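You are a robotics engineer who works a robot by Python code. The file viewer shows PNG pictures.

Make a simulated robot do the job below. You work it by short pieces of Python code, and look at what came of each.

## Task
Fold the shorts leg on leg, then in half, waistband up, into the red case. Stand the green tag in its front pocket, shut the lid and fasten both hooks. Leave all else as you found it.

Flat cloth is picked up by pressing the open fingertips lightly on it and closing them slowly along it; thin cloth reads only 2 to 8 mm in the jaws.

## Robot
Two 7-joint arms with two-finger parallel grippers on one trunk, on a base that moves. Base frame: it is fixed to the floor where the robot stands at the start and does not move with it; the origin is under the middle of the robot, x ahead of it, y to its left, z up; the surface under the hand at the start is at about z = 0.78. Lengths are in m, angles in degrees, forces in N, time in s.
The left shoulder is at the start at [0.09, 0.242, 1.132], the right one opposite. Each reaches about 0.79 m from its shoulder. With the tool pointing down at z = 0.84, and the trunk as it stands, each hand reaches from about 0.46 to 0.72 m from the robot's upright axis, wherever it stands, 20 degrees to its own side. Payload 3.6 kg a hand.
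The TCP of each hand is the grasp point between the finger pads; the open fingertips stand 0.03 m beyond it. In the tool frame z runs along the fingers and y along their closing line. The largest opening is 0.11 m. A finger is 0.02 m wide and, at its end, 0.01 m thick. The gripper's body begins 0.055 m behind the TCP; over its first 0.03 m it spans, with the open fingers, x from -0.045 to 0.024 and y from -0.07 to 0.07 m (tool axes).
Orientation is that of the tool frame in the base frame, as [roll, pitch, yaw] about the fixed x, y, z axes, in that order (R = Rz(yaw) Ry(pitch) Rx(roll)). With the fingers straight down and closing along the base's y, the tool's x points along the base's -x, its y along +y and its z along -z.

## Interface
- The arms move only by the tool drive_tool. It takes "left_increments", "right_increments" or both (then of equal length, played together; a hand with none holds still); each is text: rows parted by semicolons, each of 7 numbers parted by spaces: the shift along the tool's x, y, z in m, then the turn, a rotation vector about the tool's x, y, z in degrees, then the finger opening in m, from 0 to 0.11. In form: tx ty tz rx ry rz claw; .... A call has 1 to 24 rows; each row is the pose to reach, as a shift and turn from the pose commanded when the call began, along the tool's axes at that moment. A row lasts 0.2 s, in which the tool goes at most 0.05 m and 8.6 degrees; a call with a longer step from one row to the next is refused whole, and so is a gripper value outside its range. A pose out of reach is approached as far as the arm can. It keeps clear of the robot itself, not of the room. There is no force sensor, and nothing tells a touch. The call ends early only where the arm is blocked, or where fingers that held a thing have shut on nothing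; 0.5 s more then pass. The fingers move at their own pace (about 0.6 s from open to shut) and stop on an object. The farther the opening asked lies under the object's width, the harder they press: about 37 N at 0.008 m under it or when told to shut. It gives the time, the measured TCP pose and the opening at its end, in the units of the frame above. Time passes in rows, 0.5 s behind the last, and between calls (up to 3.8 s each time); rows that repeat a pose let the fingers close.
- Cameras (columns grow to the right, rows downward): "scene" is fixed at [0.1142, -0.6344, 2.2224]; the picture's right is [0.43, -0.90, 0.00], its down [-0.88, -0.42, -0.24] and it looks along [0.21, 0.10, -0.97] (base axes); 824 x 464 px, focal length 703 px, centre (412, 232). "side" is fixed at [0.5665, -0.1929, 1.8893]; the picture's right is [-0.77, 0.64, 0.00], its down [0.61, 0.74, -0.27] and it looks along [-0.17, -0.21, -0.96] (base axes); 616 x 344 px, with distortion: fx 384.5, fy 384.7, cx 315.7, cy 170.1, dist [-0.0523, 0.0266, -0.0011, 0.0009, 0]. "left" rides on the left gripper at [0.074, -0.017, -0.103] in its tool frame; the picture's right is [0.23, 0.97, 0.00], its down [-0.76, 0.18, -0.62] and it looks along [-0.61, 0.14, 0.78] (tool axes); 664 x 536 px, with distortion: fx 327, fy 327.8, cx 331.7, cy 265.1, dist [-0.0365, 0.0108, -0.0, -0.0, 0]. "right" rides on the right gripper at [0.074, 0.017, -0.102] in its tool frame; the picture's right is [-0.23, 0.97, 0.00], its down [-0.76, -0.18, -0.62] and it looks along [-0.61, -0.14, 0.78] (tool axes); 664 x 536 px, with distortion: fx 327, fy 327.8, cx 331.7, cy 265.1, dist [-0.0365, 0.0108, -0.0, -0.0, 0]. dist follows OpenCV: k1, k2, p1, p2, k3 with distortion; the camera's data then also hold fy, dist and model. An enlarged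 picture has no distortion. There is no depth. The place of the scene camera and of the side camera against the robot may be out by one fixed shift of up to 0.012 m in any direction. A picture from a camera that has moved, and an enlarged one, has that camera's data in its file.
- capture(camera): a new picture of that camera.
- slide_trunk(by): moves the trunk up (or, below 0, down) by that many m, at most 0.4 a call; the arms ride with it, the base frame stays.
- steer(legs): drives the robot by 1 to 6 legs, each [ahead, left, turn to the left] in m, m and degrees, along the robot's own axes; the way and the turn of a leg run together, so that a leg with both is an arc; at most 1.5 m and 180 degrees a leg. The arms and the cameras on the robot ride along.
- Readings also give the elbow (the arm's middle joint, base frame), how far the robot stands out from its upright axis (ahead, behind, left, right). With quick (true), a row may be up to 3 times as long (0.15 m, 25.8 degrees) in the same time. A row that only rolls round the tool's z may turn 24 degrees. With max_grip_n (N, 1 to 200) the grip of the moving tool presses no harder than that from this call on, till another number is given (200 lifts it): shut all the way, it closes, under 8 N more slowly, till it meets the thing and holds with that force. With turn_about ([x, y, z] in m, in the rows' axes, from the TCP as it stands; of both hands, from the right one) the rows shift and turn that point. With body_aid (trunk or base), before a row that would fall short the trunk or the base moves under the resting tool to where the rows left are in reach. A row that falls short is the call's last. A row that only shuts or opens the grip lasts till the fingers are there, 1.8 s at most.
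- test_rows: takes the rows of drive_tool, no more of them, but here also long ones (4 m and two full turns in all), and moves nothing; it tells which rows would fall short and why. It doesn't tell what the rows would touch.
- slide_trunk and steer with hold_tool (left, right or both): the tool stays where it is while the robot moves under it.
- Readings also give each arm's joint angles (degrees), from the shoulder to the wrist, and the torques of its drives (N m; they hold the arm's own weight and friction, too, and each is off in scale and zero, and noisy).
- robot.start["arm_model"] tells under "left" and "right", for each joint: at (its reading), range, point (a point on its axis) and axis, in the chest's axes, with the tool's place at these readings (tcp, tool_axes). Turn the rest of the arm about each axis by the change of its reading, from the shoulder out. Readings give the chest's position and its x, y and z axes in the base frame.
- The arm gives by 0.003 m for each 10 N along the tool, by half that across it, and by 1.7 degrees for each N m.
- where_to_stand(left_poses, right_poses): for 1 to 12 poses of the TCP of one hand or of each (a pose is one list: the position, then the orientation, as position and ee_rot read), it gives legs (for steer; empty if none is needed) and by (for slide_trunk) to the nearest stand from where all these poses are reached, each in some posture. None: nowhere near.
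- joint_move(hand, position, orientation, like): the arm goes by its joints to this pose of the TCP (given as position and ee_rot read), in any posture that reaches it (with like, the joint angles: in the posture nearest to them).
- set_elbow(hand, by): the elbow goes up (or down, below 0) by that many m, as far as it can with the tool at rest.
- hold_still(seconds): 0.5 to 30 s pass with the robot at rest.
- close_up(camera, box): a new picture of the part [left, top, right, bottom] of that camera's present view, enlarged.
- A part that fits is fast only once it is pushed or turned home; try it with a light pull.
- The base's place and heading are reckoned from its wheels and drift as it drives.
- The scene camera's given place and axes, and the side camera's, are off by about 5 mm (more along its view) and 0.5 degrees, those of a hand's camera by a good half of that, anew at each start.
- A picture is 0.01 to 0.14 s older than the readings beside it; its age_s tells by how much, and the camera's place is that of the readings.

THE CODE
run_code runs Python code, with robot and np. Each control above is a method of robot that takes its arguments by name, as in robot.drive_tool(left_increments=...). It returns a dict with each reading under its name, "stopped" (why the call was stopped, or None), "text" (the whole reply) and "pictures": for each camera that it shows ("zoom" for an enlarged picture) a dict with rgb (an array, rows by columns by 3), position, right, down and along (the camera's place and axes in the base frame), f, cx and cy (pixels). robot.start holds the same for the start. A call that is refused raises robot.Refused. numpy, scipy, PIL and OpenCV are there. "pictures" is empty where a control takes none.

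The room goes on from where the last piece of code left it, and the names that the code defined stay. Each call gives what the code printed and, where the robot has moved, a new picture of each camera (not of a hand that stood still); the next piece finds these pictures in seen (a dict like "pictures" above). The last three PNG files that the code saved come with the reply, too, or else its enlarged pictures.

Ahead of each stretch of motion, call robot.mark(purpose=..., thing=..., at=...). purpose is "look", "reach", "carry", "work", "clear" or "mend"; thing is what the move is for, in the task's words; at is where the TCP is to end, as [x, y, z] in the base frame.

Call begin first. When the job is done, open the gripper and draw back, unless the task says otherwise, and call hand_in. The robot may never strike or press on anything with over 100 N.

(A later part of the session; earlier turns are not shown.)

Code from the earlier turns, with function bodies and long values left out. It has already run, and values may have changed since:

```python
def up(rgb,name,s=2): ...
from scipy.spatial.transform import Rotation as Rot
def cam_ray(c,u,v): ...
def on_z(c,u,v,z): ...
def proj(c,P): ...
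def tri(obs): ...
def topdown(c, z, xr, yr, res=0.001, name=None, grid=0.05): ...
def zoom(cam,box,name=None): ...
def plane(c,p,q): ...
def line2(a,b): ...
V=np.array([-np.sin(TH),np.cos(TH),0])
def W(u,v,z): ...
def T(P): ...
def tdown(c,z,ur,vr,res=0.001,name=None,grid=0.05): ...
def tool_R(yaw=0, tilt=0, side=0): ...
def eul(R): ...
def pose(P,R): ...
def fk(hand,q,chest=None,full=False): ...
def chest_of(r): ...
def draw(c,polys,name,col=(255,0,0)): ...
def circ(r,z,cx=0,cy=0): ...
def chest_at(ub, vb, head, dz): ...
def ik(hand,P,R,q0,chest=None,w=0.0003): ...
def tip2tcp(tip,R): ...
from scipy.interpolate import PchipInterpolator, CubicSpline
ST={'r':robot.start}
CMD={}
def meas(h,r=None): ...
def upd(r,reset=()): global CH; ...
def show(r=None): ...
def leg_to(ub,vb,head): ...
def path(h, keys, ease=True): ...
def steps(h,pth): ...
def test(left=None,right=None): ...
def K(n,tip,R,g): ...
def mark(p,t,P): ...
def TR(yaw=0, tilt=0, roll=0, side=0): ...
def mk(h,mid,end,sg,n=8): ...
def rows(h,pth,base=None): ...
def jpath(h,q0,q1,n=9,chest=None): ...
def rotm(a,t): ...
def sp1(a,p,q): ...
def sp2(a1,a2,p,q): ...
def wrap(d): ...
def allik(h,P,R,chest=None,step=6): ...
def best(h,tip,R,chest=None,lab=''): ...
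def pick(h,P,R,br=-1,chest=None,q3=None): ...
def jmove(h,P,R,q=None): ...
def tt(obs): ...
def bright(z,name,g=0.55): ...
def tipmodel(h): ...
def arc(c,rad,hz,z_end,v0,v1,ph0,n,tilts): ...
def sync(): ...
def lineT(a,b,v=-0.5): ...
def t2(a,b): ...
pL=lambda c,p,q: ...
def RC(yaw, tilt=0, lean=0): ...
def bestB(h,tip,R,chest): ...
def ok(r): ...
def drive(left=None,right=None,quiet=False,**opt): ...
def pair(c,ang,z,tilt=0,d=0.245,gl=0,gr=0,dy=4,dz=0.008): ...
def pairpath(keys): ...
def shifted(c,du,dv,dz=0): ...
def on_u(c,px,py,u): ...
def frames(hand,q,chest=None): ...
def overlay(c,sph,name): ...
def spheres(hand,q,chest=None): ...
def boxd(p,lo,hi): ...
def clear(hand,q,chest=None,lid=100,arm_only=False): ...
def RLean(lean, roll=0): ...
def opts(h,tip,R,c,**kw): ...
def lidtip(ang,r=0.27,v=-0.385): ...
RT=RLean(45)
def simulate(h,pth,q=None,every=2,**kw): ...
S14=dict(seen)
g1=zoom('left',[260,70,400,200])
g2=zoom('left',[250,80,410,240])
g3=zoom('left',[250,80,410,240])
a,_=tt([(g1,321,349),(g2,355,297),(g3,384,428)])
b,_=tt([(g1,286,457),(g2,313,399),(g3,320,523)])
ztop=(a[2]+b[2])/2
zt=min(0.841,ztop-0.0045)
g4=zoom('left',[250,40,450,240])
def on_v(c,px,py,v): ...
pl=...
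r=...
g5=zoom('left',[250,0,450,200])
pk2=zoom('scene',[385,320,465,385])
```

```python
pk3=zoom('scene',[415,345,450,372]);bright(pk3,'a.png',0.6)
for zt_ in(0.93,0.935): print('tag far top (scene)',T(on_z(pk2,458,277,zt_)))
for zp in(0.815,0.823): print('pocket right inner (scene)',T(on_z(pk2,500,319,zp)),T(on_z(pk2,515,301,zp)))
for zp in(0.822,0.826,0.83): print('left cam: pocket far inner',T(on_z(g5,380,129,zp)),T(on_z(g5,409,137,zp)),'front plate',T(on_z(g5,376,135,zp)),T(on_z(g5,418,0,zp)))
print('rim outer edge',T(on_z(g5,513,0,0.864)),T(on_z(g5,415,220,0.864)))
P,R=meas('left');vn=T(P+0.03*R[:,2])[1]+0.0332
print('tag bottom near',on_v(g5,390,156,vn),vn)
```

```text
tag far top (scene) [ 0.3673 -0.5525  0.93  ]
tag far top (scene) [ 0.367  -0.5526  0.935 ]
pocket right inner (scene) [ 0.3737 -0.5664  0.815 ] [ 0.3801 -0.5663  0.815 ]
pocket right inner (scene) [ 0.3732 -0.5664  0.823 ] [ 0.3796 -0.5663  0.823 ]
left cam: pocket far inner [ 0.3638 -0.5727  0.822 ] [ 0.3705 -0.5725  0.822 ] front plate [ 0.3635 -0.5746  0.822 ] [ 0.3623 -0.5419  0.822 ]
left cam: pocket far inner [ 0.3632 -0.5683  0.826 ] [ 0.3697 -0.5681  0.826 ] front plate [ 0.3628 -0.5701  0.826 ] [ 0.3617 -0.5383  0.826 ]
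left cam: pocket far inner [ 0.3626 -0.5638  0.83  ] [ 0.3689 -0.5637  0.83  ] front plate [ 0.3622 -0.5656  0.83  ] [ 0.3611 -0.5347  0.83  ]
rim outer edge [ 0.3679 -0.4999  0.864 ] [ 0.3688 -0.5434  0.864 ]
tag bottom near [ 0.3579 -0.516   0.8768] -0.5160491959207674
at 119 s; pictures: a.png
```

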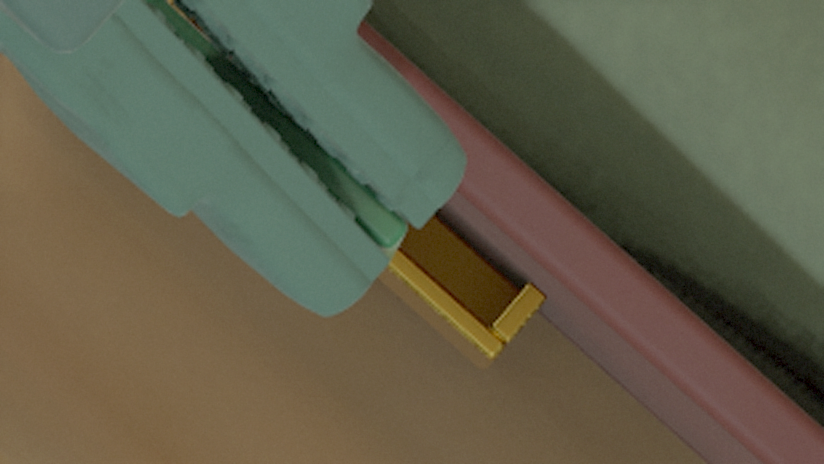

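```python
a=T(on_z(g5,175,5,0.784));b=T(on_z(g5,161,520,0.784));print('table edge',a,b,np.degrees(np.arctan((b[0]-a[0])/-(b[1]-a[1]))))
a=T(on_z(g5,573,0,0.864));b=T(on_z(g5,381,372,0.864));print('rim inner',a,b,np.degrees(np.arctan((b[0]-a[0])/-(b[1]-a[1]))))
sync();t0=T(CMD['left'][0]+0.03*CMD['left'][1][:,2]);print(t0)
RP=Rot.from_euler('z',0.7,degrees=True).as_matrix()@RT
pl=path('left',[K(2,(t0[0]+0.006,t0[1]-0.010,0.922),RP,0),K(4,(t0[0]+0.0075,t0[1]-0.0115,0.886),RP,0)])
r=test(pl)
if ok(r): mark('carry','green tag',pl[-1][0]);r=drive(pl)
g6=zoom('left',[300,0,420,110]);bright(g6,'a.png',0.6)
pk4=zoom('scene',[415,345,450,372]);bright(pk4,'b.png',0.6)
```

```text
table edge [ 0.312  -0.5965  0.784 ] [ 0.3181 -0.9958  0.784 ] 0.8811863206842411
rim inner [ 0.3751 -0.4974  0.864 ] [ 0.3777 -0.5962  0.864 ] 1.461499261296666
[ 0.3572 -0.5492  0.933 ]
left 6 (np.float64(0.0108), np.float64(0.34))
every row is in reach
t 120.3 stopped None
left tcp [ 0.3647 -0.5389  0.9074] tip [ 0.3649 -0.5601  0.8862] z [ 0.01 -0.71 -0.71] y [1.   0.01 0.  ] grip 0.0031 err [0.2 0.7 0.2] 
   q [73.4, 29.9, -86.0, 125.5, 51.3, -87.5, 89.6] elbow [ 0.5976 -0.2342  1.0271] tq [11.17, -1.0, 6.66, 3.44, -0.58, 0.14, -0.27]
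right tcp [ 0.1807 -0.5599  0.8654] tip [ 0.184  -0.5641  0.8359] z [ 0.11 -0.14 -0.98] y [-0.67  0.72 -0.18] grip 0.0406 err [0.1 0.1 0. ] 
   q [81.2, 45.7, -92.7, 134.3, 92.1, -105.2, 24.7] elbow [-0.0955 -0.6681  1.0751] tq [11.29, 2.1, 7.3, 2.9, -0.14, -0.01, -0.03]
base [ 0.0968 -0.165 ] -56.0 chest [ 0.1355 -0.2162  1.1563] [-0.27, 0.493]
at 120 s; pictures: scene, left, side, a.png, b.png
```

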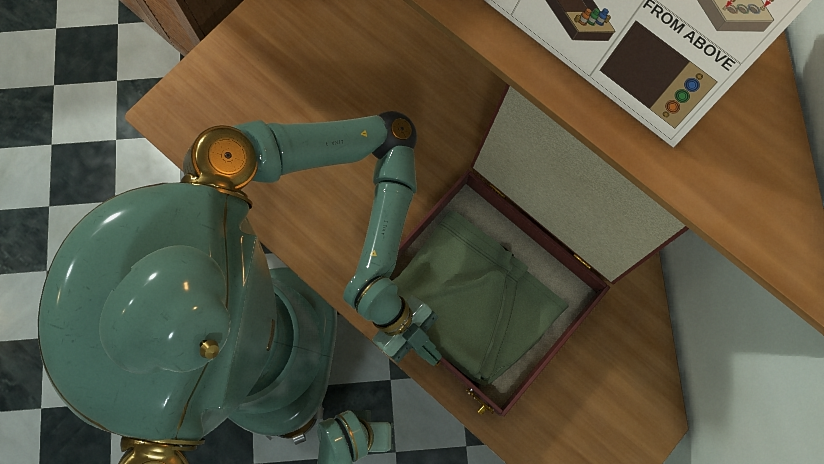

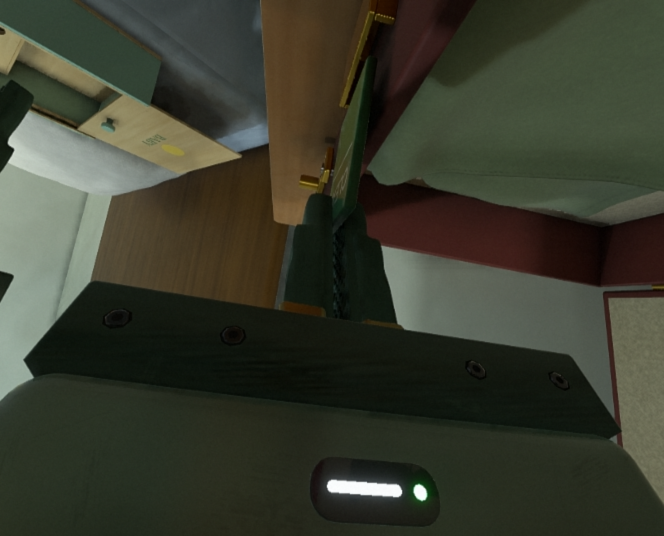

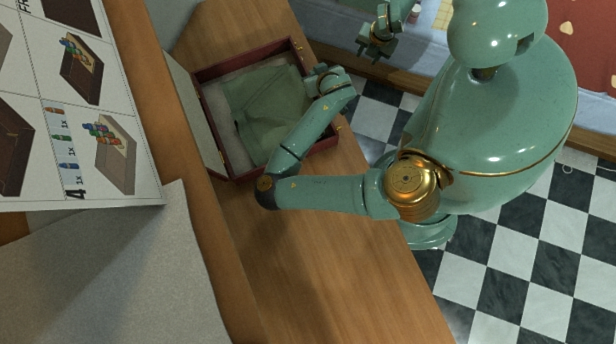

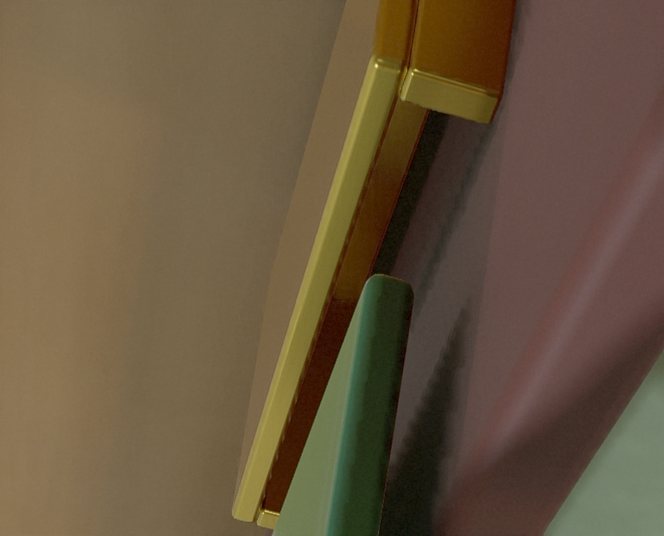

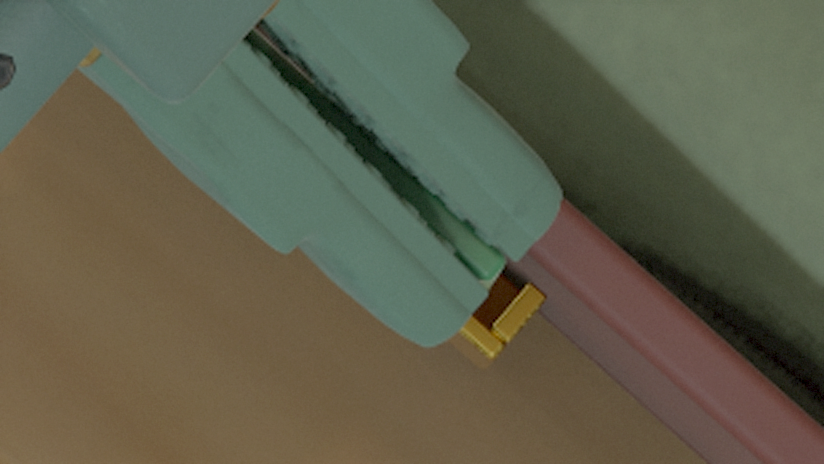

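```python
pf,e=tt([(g5,370,137),(g6,243,521)]);print('far front corner',pf,e)
for zp in(pf[2],0.819,0.823):
    print(zp,'near side inner',T(on_z(g6,403,100,zp)),T(on_z(g6,489,123,zp)),'far inner',T(on_z(g6,264,511,zp)),'near outer',T(on_z(g6,384,58,zp)))
P,R=meas('left');tp=T(P+0.03*R[:,2]);print('tip',tp,'tag near bottom',on_v(g6,390,277,tp[1]+0.0332))
print('scene: tag far top',T(on_z(pk4,496,270,0.886)),'pocket inner',T(on_z(pk4,492,327,0.816)),T(on_z(pk4,527,284,0.816)),'finger ends',T(on_z(pk4,484,297,0.888)),T(on_z(pk4,520,260,0.888)))
print('rim edge',tt([(g5,381,372),(seen['left'],367,168)]))
ss=zoom('side',[295,75,345,120]);bright(ss,'a.png',0.6)
g7=zoom('left',[300,130,400,240]);bright(g7,'b.png',0.45)
```

```text
far front corner [ 0.3626 -0.5762  0.8215] [0.0002 0.0002]
0.821510286963255 near side inner [ 0.3637 -0.5192  0.8215] [ 0.3707 -0.519   0.8215] far inner [ 0.3647 -0.5735  0.8215] near outer [ 0.3613 -0.5164  0.8215]
0.819 near side inner [ 0.3642 -0.5217  0.819 ] [ 0.3712 -0.5214  0.819 ] far inner [ 0.3652 -0.5773  0.819 ] near outer [ 0.3617 -0.5188  0.819 ]
0.823 near side inner [ 0.3635 -0.5178  0.823 ] [ 0.3703 -0.5175  0.823 ] far inner [ 0.3645 -0.5712  0.823 ] near outer [ 0.3611 -0.5149  0.823 ]
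tip [ 0.3649 -0.5601  0.8862] tag near bottom [ 0.3663 -0.5269  0.8297]
scene: tag far top [ 0.375 -0.563  0.886] pocket inner [ 0.3742 -0.5663  0.816 ] [ 0.381  -0.5661  0.816 ] finger ends [ 0.3716 -0.564   0.888 ] [ 0.3776 -0.5643  0.888 ]
rim edge (array([ 0.4143, -0.7516,  0.7729]), array([0.006, 0.006]))
at 120 s; pictures: a.png, b.png
```

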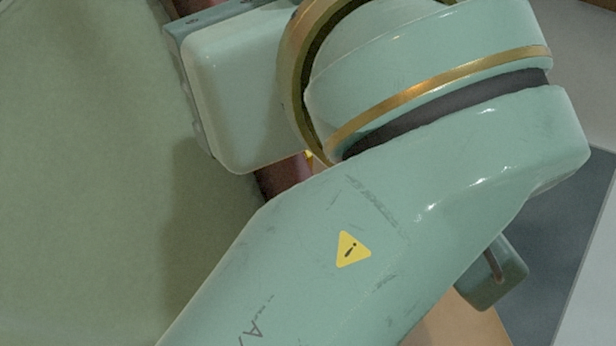

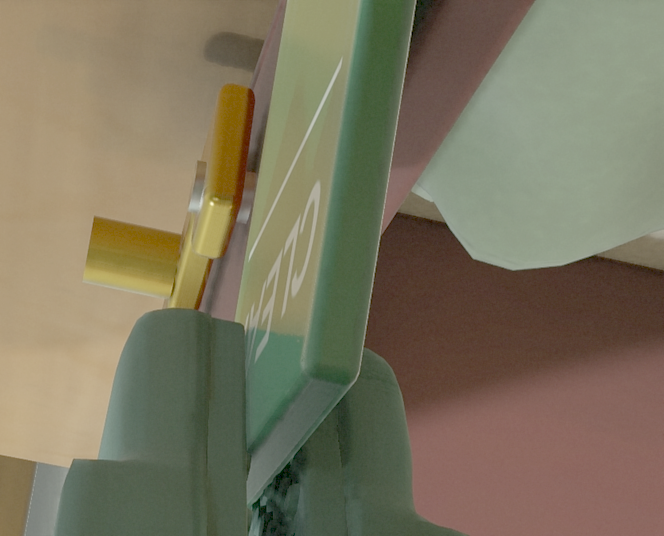

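```python
t1_=T(CMD['left'][0]+0.03*CMD['left'][1][:,2]);print(t1_)
RP=Rot.from_euler('z',1.0,degrees=True).as_matrix()@RT
pl=path('left',[K(2,(t1_[0]+0.0022,t1_[1]-0.0013,0.881),RP,0),K(3,(t1_[0]+0.0022,t1_[1]-0.0013,0.8725),RP,0)])
mark('carry','green tag',pl[-1][0]);r=drive(pl)
g8=zoom('left',[320,20,420,130]);bright(g8,'a.png',0.55)
pk5=zoom('scene',[415,345,450,372]);bright(pk5,'b.png',0.6)
g9=zoom('left',[310,130,410,240]);bright(g9,'c.png',0.45)
```

```text
[ 0.3647 -0.5607  0.886 ]
t 121.7 stopped None
left tcp [ 0.3674 -0.5402  0.8932] tip [ 0.3678 -0.5615  0.872 ] z [ 0.01 -0.71 -0.71] y [1.   0.01 0.  ] grip 0.0031 err [ 0.9  0.6 -0.5] 
   q [71.7, 30.1, -86.7, 124.0, 48.5, -85.2, 88.3] elbow [ 0.5956 -0.231   1.019 ] tq [12.14, -1.44, 6.82, 4.23, -0.49, 0.03, -0.18]
right tcp [ 0.1808 -0.56    0.8654] tip [ 0.1841 -0.5642  0.8359] z [ 0.11 -0.14 -0.98] y [-0.67  0.72 -0.18] grip 0.0406 err [0.1 0.  0. ] 
   q [81.2, 45.7, -92.7, 134.3, 92.1, -105.2, 24.7] elbow [-0.0955 -0.6681  1.0751] tq [11.33, 2.22, 7.26, 2.91, -0.12, -0.02, -0.03]
base [ 0.0968 -0.165 ] -56.0 chest [ 0.1355 -0.2162  1.1563] [-0.27, 0.493]
at 122 s; pictures: scene, left, side, a.png, b.png, c.png
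```

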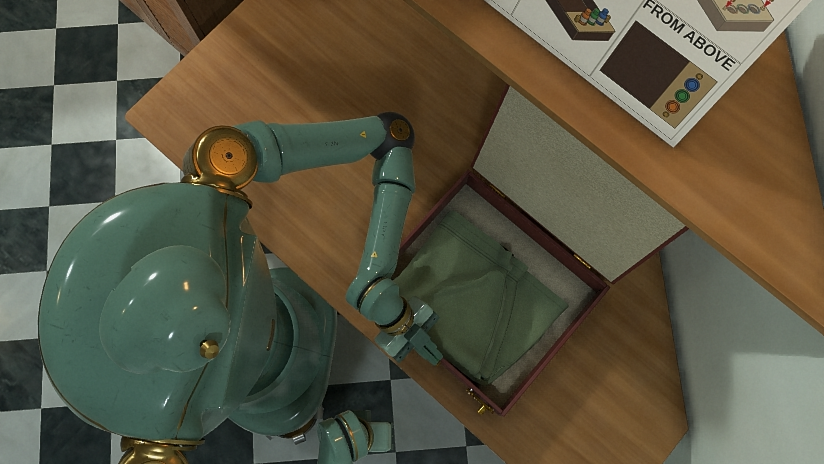

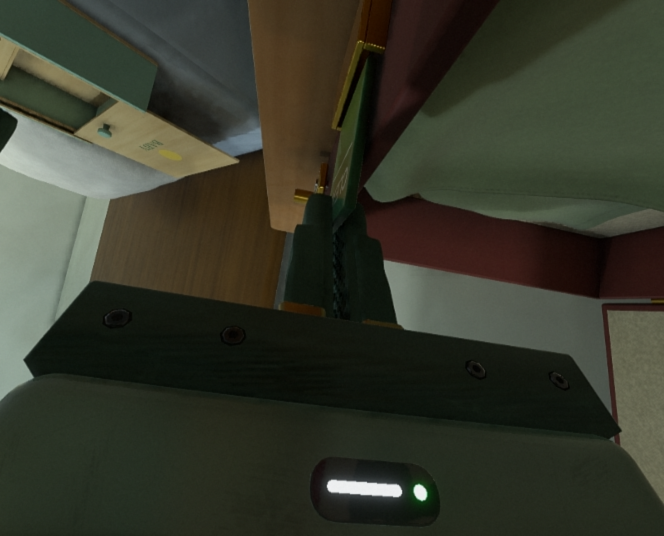

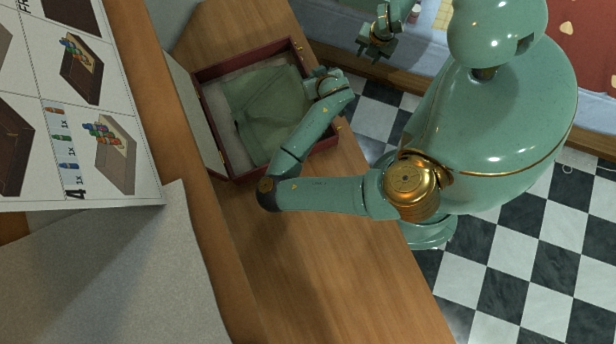

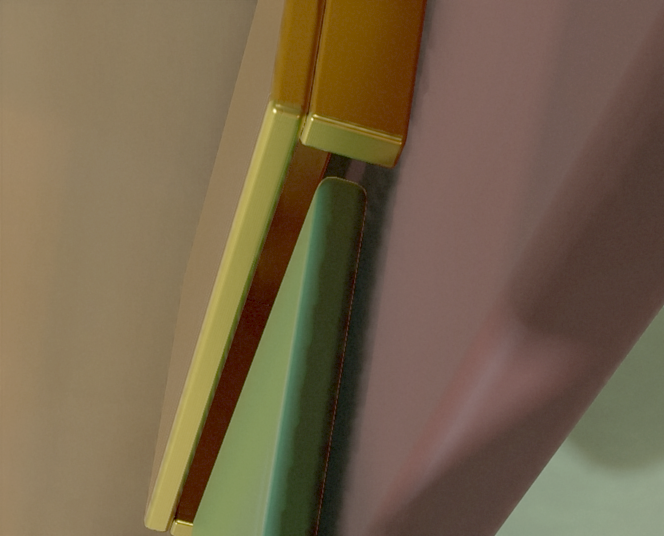

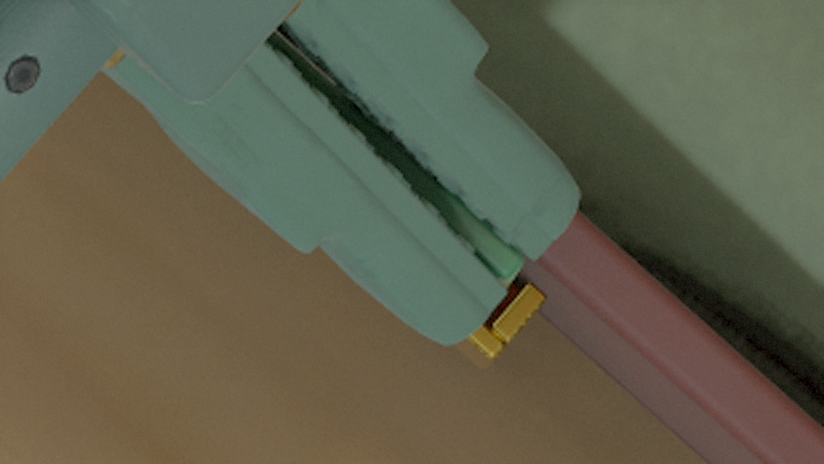

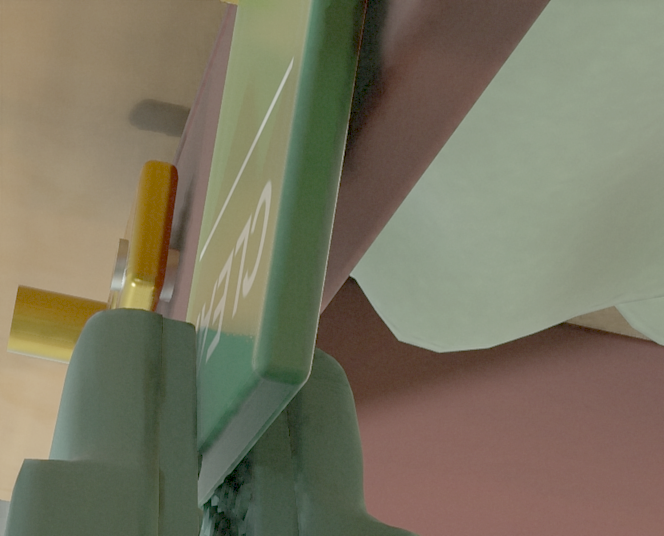

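```python
t1_=T(CMD['left'][0]+0.03*CMD['left'][1][:,2])
pl=path('left',[K(3,(t1_[0]-0.0003,t1_[1]+0.0003,0.8665),RP,0)])
r=drive(pl)
g8=zoom('left',[320,20,420,130]);bright(g8,'a.png',0.55)
pk5=zoom('scene',[415,345,450,372]);bright(pk5,'b.png',0.6)
```

```text
t 122.8 stopped None
left tcp [ 0.3669 -0.5405  0.8875] tip [ 0.3672 -0.5617  0.8663] z [ 0.01 -0.71 -0.71] y [1.   0.01 0.  ] grip 0.0031 err [ 0.7  0.  -0.2] 
   q [71.1, 30.0, -87.0, 123.5, 47.4, -84.6, 88.1] elbow [ 0.5943 -0.2302  1.0161] tq [11.46, -1.24, 6.96, 4.11, -0.57, 0.14, -0.24]
right tcp [ 0.1807 -0.5599  0.8654] tip [ 0.184  -0.5641  0.8359] z [ 0.11 -0.14 -0.98] y [-0.67  0.72 -0.18] grip 0.0406 err [0.1 0.1 0. ] 
   q [81.2, 45.7, -92.7, 134.3, 92.1, -105.2, 24.7] elbow [-0.0955 -0.6681  1.0751] tq [11.34, 2.16, 7.24, 2.92, -0.12, -0.03, -0.02]
base [ 0.0968 -0.165 ] -56.0 chest [ 0.1355 -0.2162  1.1563] [-0.27, 0.493]
at 123 s; pictures: scene, left, side, a.png, b.png
```

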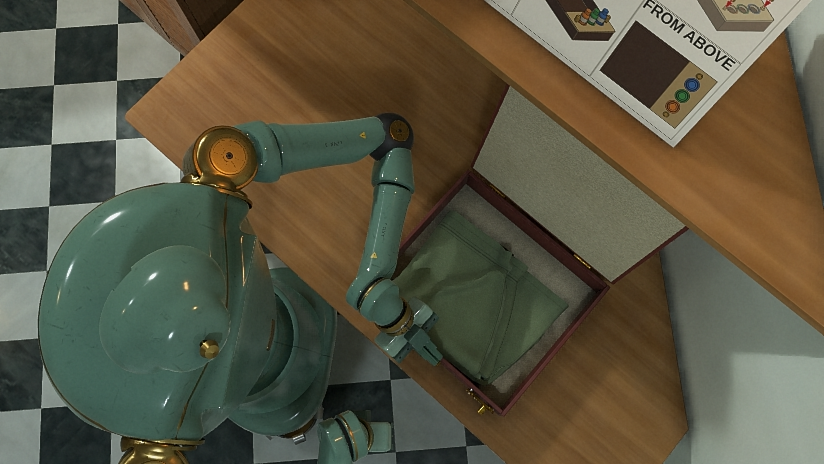

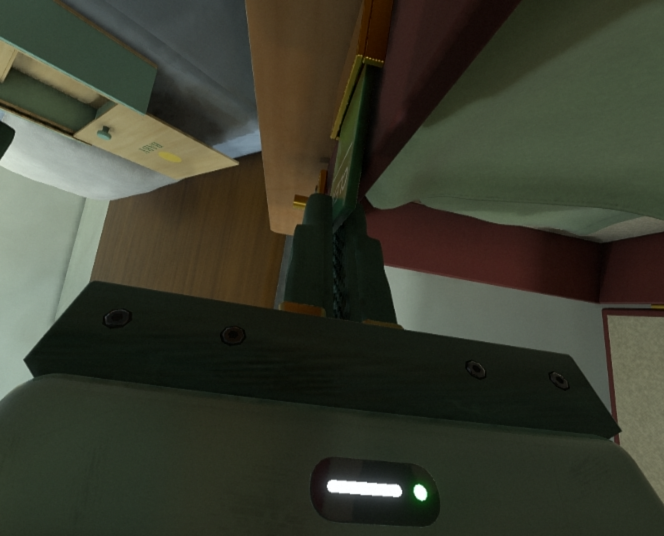

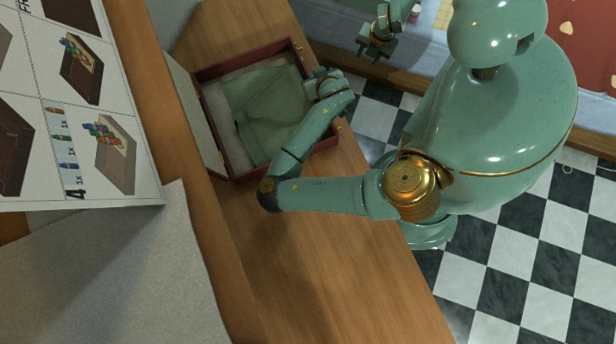

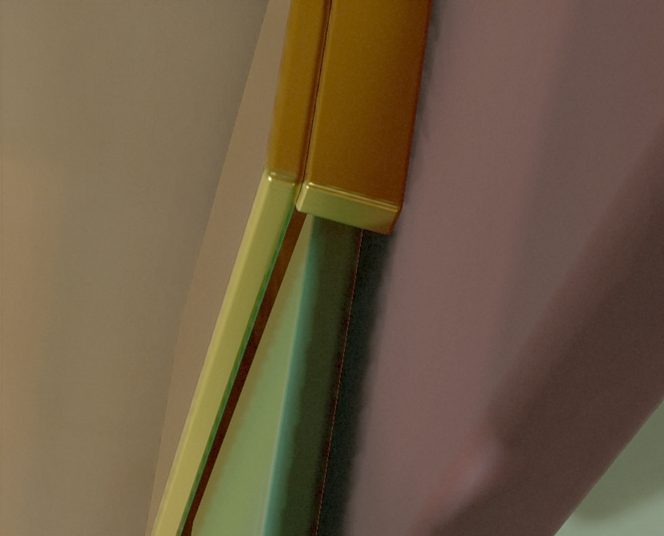

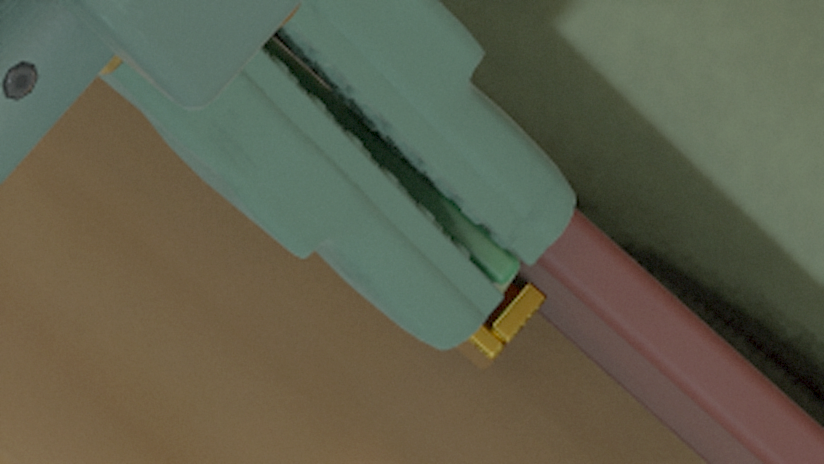

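```python
t1_=T(CMD['left'][0]+0.03*CMD['left'][1][:,2])
pl=path('left',[K(1,t1_,RP,0.013),K(3,(t1_[0],t1_[1]+0.012,0.905),RP,0.03)])
mark('clear','green tag',pl[-1][0]);r=drive(pl)
g8=zoom('left',[290,0,420,140]);bright(g8,'a.png',0.55)
pk5=zoom('scene',[405,338,455,376]);bright(pk5,'b.png',0.6)
```

```text
t 124.2 stopped None
left tcp [ 0.3667 -0.5272  0.9264] tip [ 0.3671 -0.5484  0.9052] z [ 0.01 -0.71 -0.71] y [ 1.    0.02 -0.  ] grip 0.0302 err [0.5 1.3 0.2] 
   q [75.3, 31.3, -85.0, 129.3, 55.1, -91.0, 92.1] elbow [ 0.6045 -0.2325  1.037 ] tq [11.87, -1.69, 7.1, 3.5, -0.41, 0.02, -0.22]
right tcp [ 0.1806 -0.5599  0.8654] tip [ 0.1839 -0.5641  0.8359] z [ 0.11 -0.14 -0.98] y [-0.67  0.72 -0.18] grip 0.0406 err [-0.   0.1  0. ] 
   q [81.3, 45.7, -92.7, 134.3, 92.1, -105.2, 24.7] elbow [-0.0955 -0.6681  1.0751] tq [11.13, 2.18, 7.26, 2.91, -0.11, -0.06, -0.01]
base [ 0.0968 -0.165 ] -56.0 chest [ 0.1355 -0.2162  1.1562] [-0.27, 0.493]
at 124 s; pictures: scene, left, side, a.png, b.png
```

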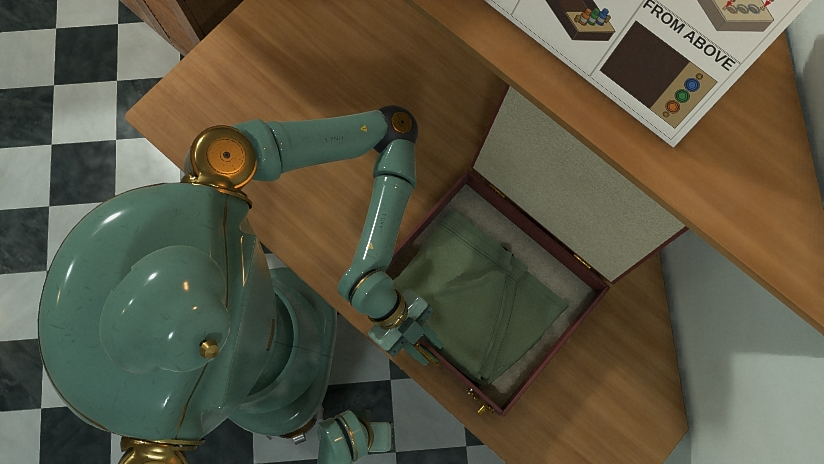

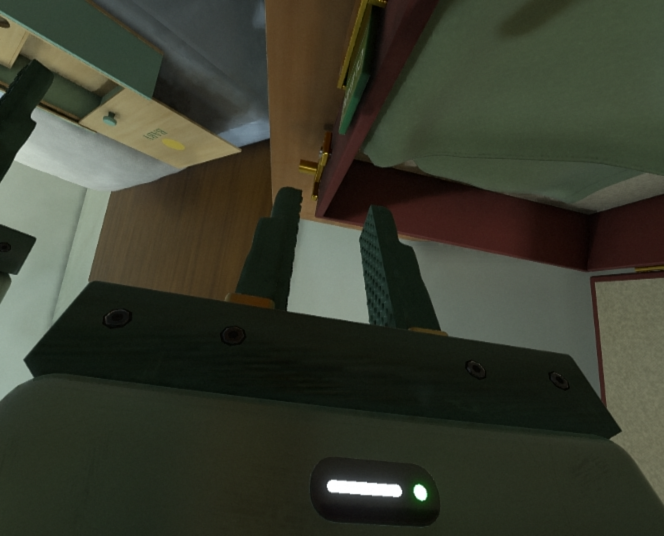

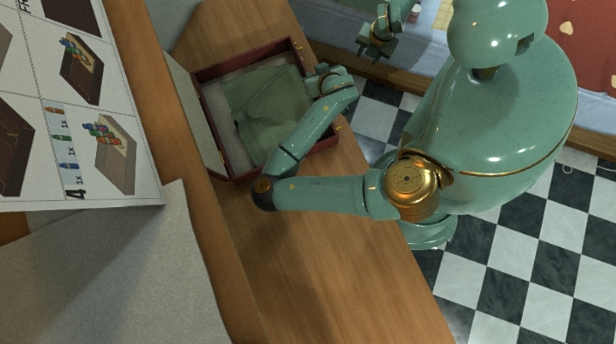

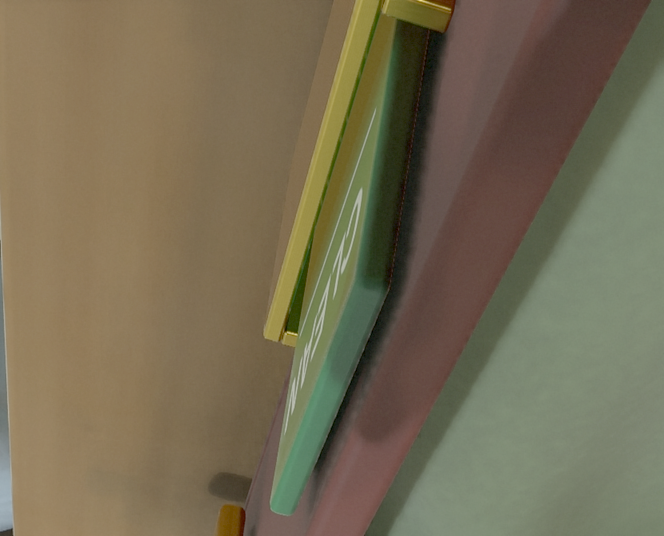

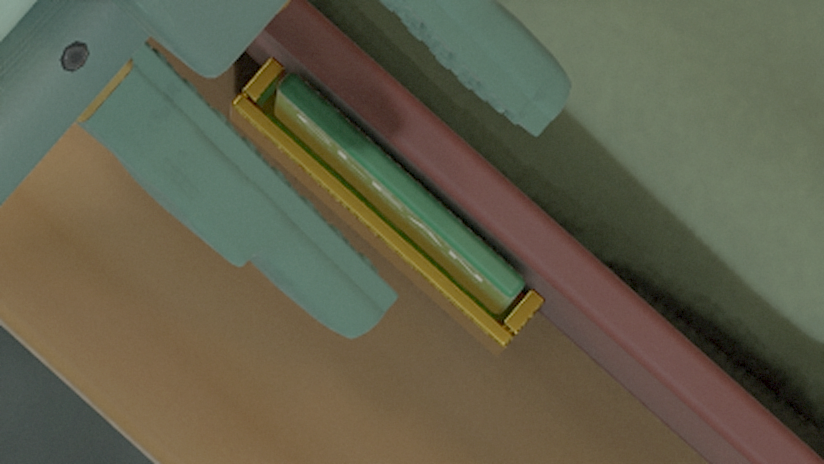

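```python
print('tag top',tt([(g8,282,512),(pk5,512,297)])[0], on_v(g8,282,512,-0.571),on_v(g8,362,287,-0.521))
HU,HZ=0.699,0.859
def lidpose(ang,r=0.28,v=-0.387,diag=28,off=0.007):
    a=np.radians(ang);tip=(HU-r*np.cos(a)+off*np.sin(a),v,HZ+r*np.sin(a)+off*np.cos(a))
    e=W(-np.cos(a),0,np.sin(a));d=np.radians(diag)
    z=-V*np.cos(d)+e*np.sin(d);x=e*np.cos(d)+V*np.sin(d)
    return tip,np.stack([x,np.cross(z,x),z],1)
for dz in(0.14,0.10):
    c=chest_at(0.0968,-0.165,-56,dz);print(dz)
    print(' pre');opts('left',*lidpose(100,0.255,-0.335),c)
    for ang in(100,75,50,25,3):
        print(' lid',ang);opts('left',*lidpose(ang),c,lid=ang)
```

```text
tag top [ 0.3716 -0.5654  0.8548] [ 0.3683 -0.571   0.8516] [ 0.3665 -0.521   0.8525]
0.14
 pre
     m65 [ 16  80 -45  89 -98 -83  51] [0.61 0.04 1.2 ] {}
     m65 [ 36  82 -69  89 -92 -88  51] [0.62 0.03 1.21] {}
     m54 [ 57  82 -93  89 -87 -91  51] [0.63 0.02 1.22] {}
 lid 100
     m59 [  25   75  -45   90 -104  -70   47] [0.62 0.02 1.18] {'lid': 0.031}
     m68 [ 44  78 -69  90 -96 -76  46] [0.63 0.02 1.2 ] {'lid': 0.031}
     m54 [ 64  79 -93  90 -89 -81  46] [0.64 0.01 1.22] {'lid': 0.031}
 lid 75
     m55 [  17   79  -45  107 -108  -71   15] [0.61 0.04 1.2 ] {'lid': 0.031}
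     m61 [  38   82  -69  107 -102  -76   13] [0.62 0.03 1.21] {'lid': 0.031}
     m54 [ 60  82 -93 107 -98 -79  13] [0.63 0.02 1.22] {'lid': 0.031}
 lid 50
     m39 [  10   74  -45  114 -125  -63  -15] [0.6  0.04 1.16] {'lid': 0.031}
     m47 [  30   77  -69  114 -116  -68  -19] [0.62 0.03 1.18] {'lid': 0.031}
     m54 [  51   78  -93  114 -110  -72  -22] [0.63 0.01 1.2 ] {'lid': 0.031}
 lid 25
     m14 [   5   62  -45  109 -149  -52  -36] [0.57 0.04 1.11] {'lid': 0.031}
     m31 [  23   67  -69  109 -132  -57  -47] [0.6  0.02 1.13] {'lid': 0.031}
     m43 [  42   68  -93  109 -120  -63  -53] [ 0.62 -0.01  1.15] {'lid': 0.031}
 lid 3
     m1 [   7   53  -51   97 -162  -48  -52] [0.54 0.02 1.07] {'lid': 0.031, 'case': 0.034, 'table': 0.025}
     m18 [  19   57  -69   97 -145  -50  -64] [0.57 0.   1.08] {'lid': 0.031, 'case': 0.034, 'table': 0.025}
     m37 [  37   58  -93   97 -126  -57  -75] [ 0.6  -0.03  1.1 ] {'lid': 0.031, 'case': 0.034, 'table': 0.025}
0.1
 pre
     m60 [ 16  86 -45  96 -93 -82  50] [0.62 0.05 1.19] {}
     m59 [ 39  87 -69  96 -91 -84  50] [0.62 0.04 1.2 ] {}
     m54 [ 62  87 -93  96 -89 -85  50] [0.62 0.04 1.2 ] {}
 lid 100
     m63 [  27   81  -45   96 -101  -67   46] [0.62 0.03 1.17] {'lid': 0.031}
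     m64 [ 48  83 -69  96 -95 -71  45] [0.63 0.03 1.19] {'lid': 0.031}
     m54 [ 69  83 -93  96 -91 -74  45] [0.63 0.02 1.2 ] {'lid': 0.031}
 lid 75
     m60 [  20   85  -45  113 -103  -70   13] [0.62 0.05 1.19] {'lid': 0.031}
     m60 [  42   86  -69  113 -101  -72   13] [0.62 0.04 1.2 ] {'lid': 0.031}
     m54 [ 65  87 -93 113 -99 -73  12] [0.63 0.04 1.2 ] {'lid': 0.031}
 lid 50
     m45 [  12   80  -45  121 -119  -61  -18] [0.61 0.05 1.16] {'lid': 0.031}
     m50 [  34   82  -69  121 -113  -65  -21] [0.62 0.04 1.17] {'lid': 0.031}
     m54 [  56   83  -93  121 -110  -68  -22] [0.63 0.03 1.18] {'lid': 0.031}
 lid 25
     m21 [   5   68  -45  118 -143  -48  -40] [0.59 0.05 1.1 ] {'lid': 0.031}
     m34 [  25   72  -69  118 -129  -53  -49] [0.61 0.02 1.12] {'lid': 0.031}
     m44 [  46   73  -93  118 -120  -58  -55] [0.63 0.   1.14] {'lid': 0.031}
 lid 3
     m5 [   7   59  -51  106 -159  -42  -56] [0.56 0.03 1.05] {'lid': 0.031, 'case': 0.034, 'table': 0.025}
     m21 [  20   63  -69  106 -142  -45  -68] [0.59 0.01 1.07] {'lid': 0.031, 'case': 0.034, 'table': 0.025}
     m38 [  39   64  -93  106 -126  -51  -78] [ 0.61 -0.02  1.09] {'lid': 0.031, 'case': 0.034, 'table': 0.025}
at 124 s; pictures: none, as the robot has not moved
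```

```python
DG=20
tp,Rpre=lidpose(100,0.262,-0.335,DG)
mark('reach','lid',tip2tcp(W(*tp),Rpre))
r=robot.slide_trunk(by=0.12);upd(r);sync();show()
rz=lambda a:Rot.from_euler('z',a,degrees=True).as_matrix()
pl=path('left',[K(8,(0.49,-0.50,1.04),RLean(66)@rz(-60),0.045),K(8,(0.625,-0.385,1.075),RLean(88)@rz(-122),0.055),K(4,(0.70,-0.325,1.10),RLean(100)@rz(-155),0.06),K(4,tp,Rpre,0.06)])
r=test(pl);q=simulate('left',pl)
```

```text
t 126.2 stopped None
left tcp [ 0.3674 -0.5287  1.0457] tip [ 0.3678 -0.5499  1.0244] z [ 0.01 -0.7  -0.71] y [1.   0.02 0.  ] grip 0.0302 err [0. 0. 0.] 
   q [54.9, 27.2, -66.9, 122.2, 55.8, -94.2, 75.2] elbow [ 0.5543 -0.1915  1.0991] tq [11.95, -1.95, 6.05, 5.13, -0.37, 0.14, -0.16]
right tcp [ 0.1808 -0.5607  0.9844] tip [ 0.184  -0.5649  0.9549] z [ 0.11 -0.14 -0.98] y [-0.67  0.73 -0.18] grip 0.0406 err [0. 0. 0.] 
   q [81.1, 44.3, -96.9, 127.1, 92.0, -97.9, 17.4] elbow [-0.1044 -0.6448  1.2152] tq [12.72, 2.21, 8.12, 2.88, -0.04, -0.05, 0.0]
base [ 0.0968 -0.165 ] -56.0 chest [ 0.1162 -0.1878  1.2766] [-0.39, 0.373]
left 24 (np.float64(0.0284), np.float64(9.04))
every row is in reach
2 [ 0.396 -0.543  1.027] [ 49  33 -61 124  51 -83  80] 0.0 {}
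4 [ 0.426 -0.532  1.031] [ 41  39 -54 126  47 -71  85] 0.0 {}
6 [ 0.457 -0.517  1.035] [ 33  44 -46 127  43 -60  92] 0.0 {}
8 [ 0.49 -0.5   1.04] [ 24  47 -37 128  39 -51 101] 0.0 {}
10 [ 0.521 -0.477  1.046] [ 16  54 -29 126  44 -34 103] 0.0 {}
12 [ 0.554 -0.448  1.055] [  7  62 -23 123  50 -16 106] 0.0 {}
14 [ 0.589 -0.416  1.065] [  0  72 -22 120  54   6 111] 0.0 {}
16 [ 0.625 -0.385  1.075] [ -6  81 -22 116  54  26 120] 0.0 {}
18 [ 0.664 -0.348  1.088] [ -9  89 -26 108  44  49 140] 0.0 {}
20 [ 0.7   -0.325  1.1  ] [ -8  88 -27 100  37  61 159] 0.0 {}
22 [ 0.728 -0.326  1.109] [  80   85 -118   92   40   73  172] 0.0 {'shelf': 0.054}
24 [ 0.751 -0.335  1.116] [  98   74 -147   87   50   93  172] 0.0075 {'shelf': 0.037}
at 126 s; pictures: scene, right, left, side
```

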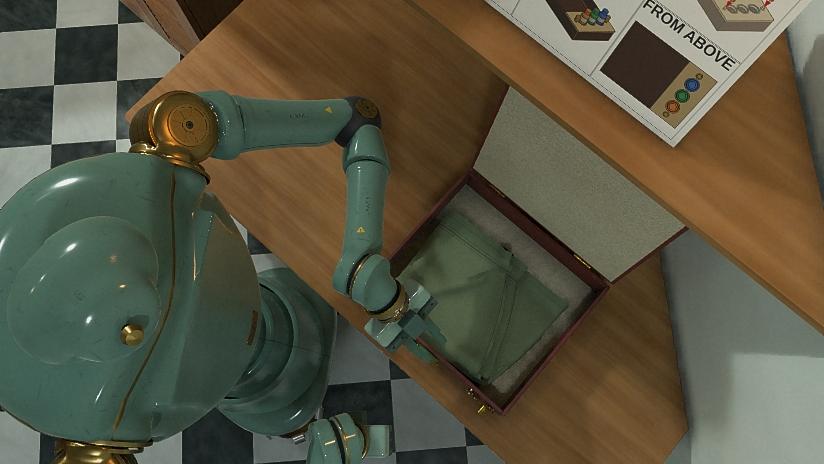

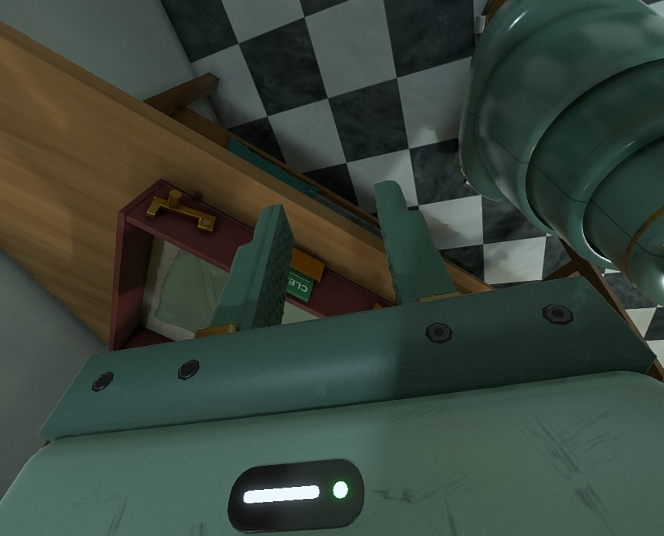

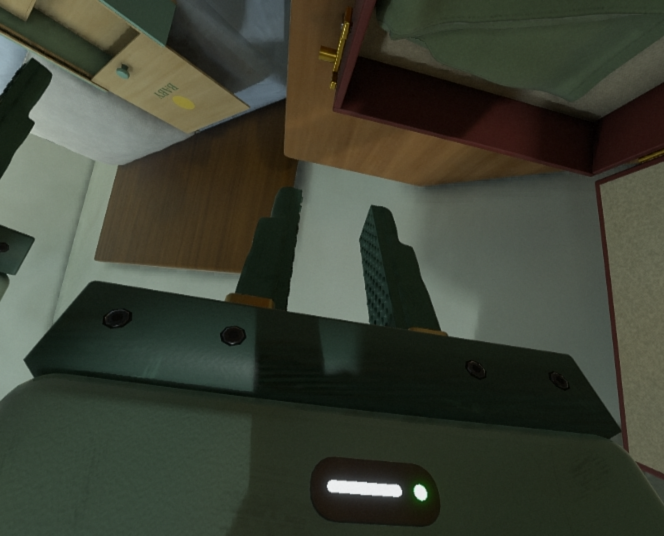

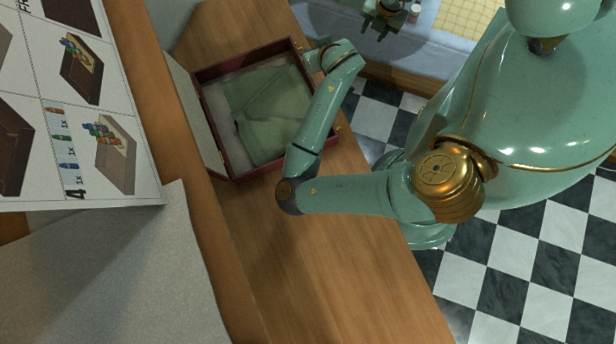

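```python
Ppre=tip2tcp(W(*tp),Rpre);qpre=pick('left',Ppre,Rpre,q3=-80);print(qpre.round())
q0=np.array(ST['r']['left_joint angles']);jpath('left',q0,qpre,13)
for s in np.linspace(0,1,13): print(round(s,2),clear('left',q0*(1-s)+qpre*s))
z=zoom('right',[130,170,400,340]);bright(z,'a.png',0.6)
```

```text
[  47.   81.  -81.   87. -101.  -73.   52.]
0.00 tip [ 0.37 -0.55  1.02] cam [ 0.36 -0.4   1.07] wrist [ 0.36 -0.39  1.18] elbow [ 0.55 -0.19  1.1 ] z [ 0.01 -0.7  -0.71]
0.08 tip [ 0.45 -0.56  1.02] cam [ 0.42 -0.41  1.05] wrist [ 0.39 -0.4   1.16] elbow [ 0.57 -0.17  1.1 ] z [ 0.24 -0.74 -0.63]
0.17 tip [ 0.52 -0.56  1.02] cam [ 0.47 -0.41  1.03] wrist [ 0.42 -0.39  1.14] elbow [ 0.58 -0.15  1.11] z [ 0.44 -0.74 -0.51]
0.25 tip [ 0.59 -0.54  1.04] cam [ 0.53 -0.4   1.03] wrist [ 0.46 -0.39  1.11] elbow [ 0.59 -0.13  1.11] z [ 0.61 -0.72 -0.35]
0.33 tip [ 0.65 -0.52  1.06] cam [ 0.58 -0.39  1.03] wrist [ 0.49 -0.37  1.09] elbow [ 0.6  -0.11  1.12] z [ 0.72 -0.68 -0.17]
0.42 tip [ 0.69 -0.5   1.08] cam [ 0.63 -0.37  1.04] wrist [ 0.52 -0.36  1.08] elbow [ 0.6  -0.08  1.13] z [ 0.77 -0.64  0.02]
0.50 tip [ 0.73 -0.47  1.1 ] cam [ 0.67 -0.34  1.05] wrist [ 0.56 -0.34  1.06] elbow [ 0.61 -0.06  1.14] z [ 0.76 -0.62  0.2 ]
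0.58 tip [ 0.75 -0.45  1.13] cam [ 0.7  -0.31  1.07] wrist [ 0.59 -0.31  1.05] elbow [ 0.61 -0.04  1.15] z [ 0.7  -0.62  0.36]
0.67 tip [ 0.76 -0.42  1.14] cam [ 0.73 -0.29  1.09] wrist [ 0.63 -0.28  1.04] elbow [ 0.62 -0.02  1.16] z [ 0.59 -0.65  0.47]
0.75 tip [ 0.76 -0.4   1.15] cam [ 0.74 -0.26  1.11] wrist [ 0.66 -0.25  1.03] elbow [0.62 0.   1.18] z [ 0.46 -0.71  0.53]
0.83 tip [ 0.76 -0.38  1.15] cam [ 0.75 -0.23  1.12] wrist [ 0.69 -0.21  1.03] elbow [0.62 0.02 1.19] z [ 0.31 -0.79  0.53]
0.92 tip [ 0.75 -0.36  1.14] cam [ 0.76 -0.21  1.13] wrist [ 0.71 -0.17  1.03] elbow [0.61 0.04 1.21] z [ 0.18 -0.87  0.47]
1.00 tip [ 0.75 -0.34  1.12] cam [ 0.76 -0.18  1.14] wrist [ 0.74 -0.13  1.04] elbow [0.61 0.06 1.22] z [ 0.06 -0.94  0.34]
0.0 {}
0.08 {}
0.17 {}
0.25 {}
0.33 {}
0.42 {}
0.5 {'lid': 0.037}
0.58 {'lid': 0.024}
0.67 {'lid': -0.006}
0.75 {'lid': -0.004}
0.83 {'lid': 0.029}
0.92 {'lid': 0.055}
1.0 {}
at 126 s; pictures: a.png
```

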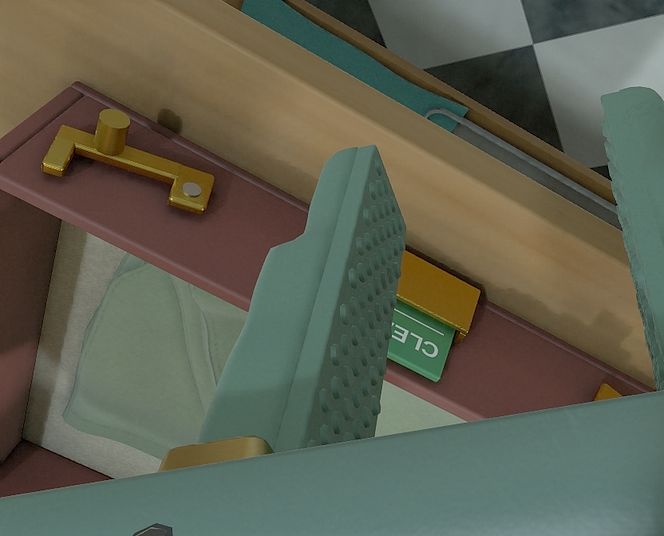

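```python
t0=T(CMD['left'][0]+0.03*CMD['left'][1][:,2])
sp=PchipInterpolator([0,0.25,0.5,0.67,0.83,1.0],np.array([t0,(0.52,-0.52,1.04),(0.63,-0.42,1.09),(0.675,-0.345,1.115),(0.715,-0.322,1.12),tp]))
N=24;pl=[]
Rs=[fk('left',q0*(1-s)+qpre*s)[1] for s in np.linspace(0,1,N+1)]
corr0=Rot.from_matrix(CMD['left'][1]@Rs[0].T).as_rotvec();corr1=Rot.from_matrix(Rpre@Rs[-1].T).as_rotvec()
for i in range(1,N+1):
    s=i/N;R=Rot.from_rotvec(corr0*(1-s)+corr1*s).as_matrix()@Rs[i]
    pl.append((tip2tcp(W(*sp(s)),R),R,0.03+0.03*s))
r=test(pl);q=simulate('left',pl)
```

```text
left 24 (np.float64(0.0267), np.float64(8.35))
every row is in reach
2 [ 0.423 -0.546  1.027] [ 54  30 -69 123  44 -99  78] 0.0 {}
4 [ 0.474 -0.535  1.032] [  52   33  -72  124   32 -104   79] 0.0 {}
6 [ 0.52 -0.52  1.04] [  52   37  -76  123   20 -107   79] 0.0 {}
8 [ 0.561 -0.495  1.053] [  52   41  -81  122    9 -110   78] 0.0 {}
10 [ 0.599 -0.458  1.073] [  53   48  -86  123   -2 -112   77] 0.0 {}
12 [ 0.63 -0.42  1.09] [  54   56  -92  122  -13 -113   75] 0.0 {}
14 [ 0.654 -0.379  1.105] [  56   64  -99  120  -25 -112   72] 0.0 {}
16 [ 0.674 -0.346  1.115] [  59   71 -105  116  -38 -110   69] 0.0 {}
18 [ 0.696 -0.329  1.119] [  62   75 -109  109  -50 -105   65] 0.0 {}
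20 [ 0.716 -0.322  1.12 ] [  66   78 -112  101  -63  -98   61] 0.0 {}
22 [ 0.734 -0.325  1.119] [  71   80 -114   93  -77  -89   56] 0.0 {}
24 [ 0.751 -0.335  1.116] [  77   81 -116   87  -93  -79   51] 0.0 {'shelf': 0.058}
at 126 s; pictures: scene, side
```

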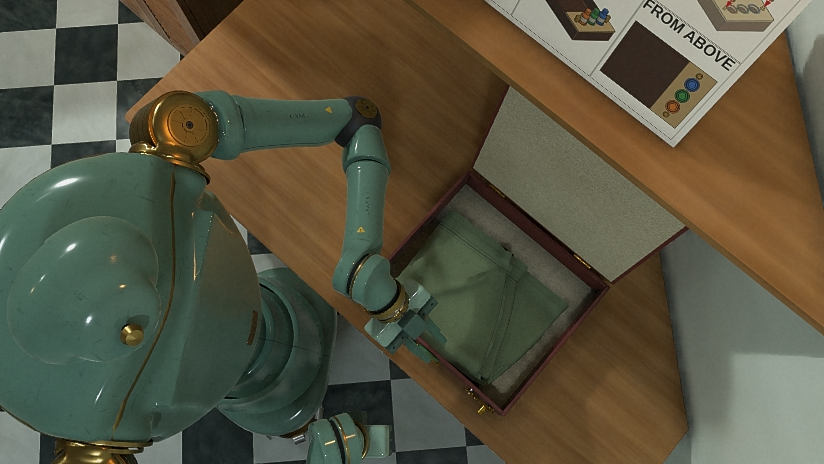

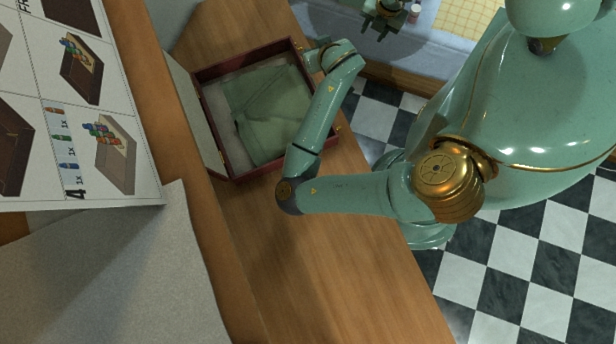

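```python
mark('reach','lid',pl[-1][0]);r=drive(pl)
print(clear('left',ST['r']['left_joint angles']))
l1=zoom('left',[180,0,500,300]);bright(l1,'a.png',0.55)
```

```text
t 132.5 stopped None
left tcp [ 0.7485 -0.3073  1.1069] tip [ 0.7502 -0.3355  1.1171] z [ 0.06 -0.94  0.34] y [-0.99  0.    0.17] grip 0.0611 err [-1.1 -0.5  1.2] 
   q [75.1, 80.9, -113.6, 87.1, -93.2, -78.2, 51.0] elbow [0.6161 0.0466 1.2401] tq [8.35, 3.82, 7.05, 0.94, 0.24, -0.46, -0.24]
right tcp [ 0.1805 -0.5603  0.9853] tip [ 0.1839 -0.5646  0.9558] z [ 0.11 -0.14 -0.98] y [-0.67  0.72 -0.18] grip 0.0406 err [-0.2  0.4  0.9] 
   q [81.1, 44.3, -96.8, 127.1, 92.0, -97.9, 17.4] elbow [-0.1045 -0.6446  1.2159] tq [12.37, 1.97, 7.87, 2.58, -0.1, 0.01, -0.03]
base [ 0.0968 -0.165 ] -56.0 chest [ 0.1161 -0.1872  1.2769] [-0.39, 0.373]
{'shelf': 0.059}
at 132 s; pictures: scene, left, side, a.png
```

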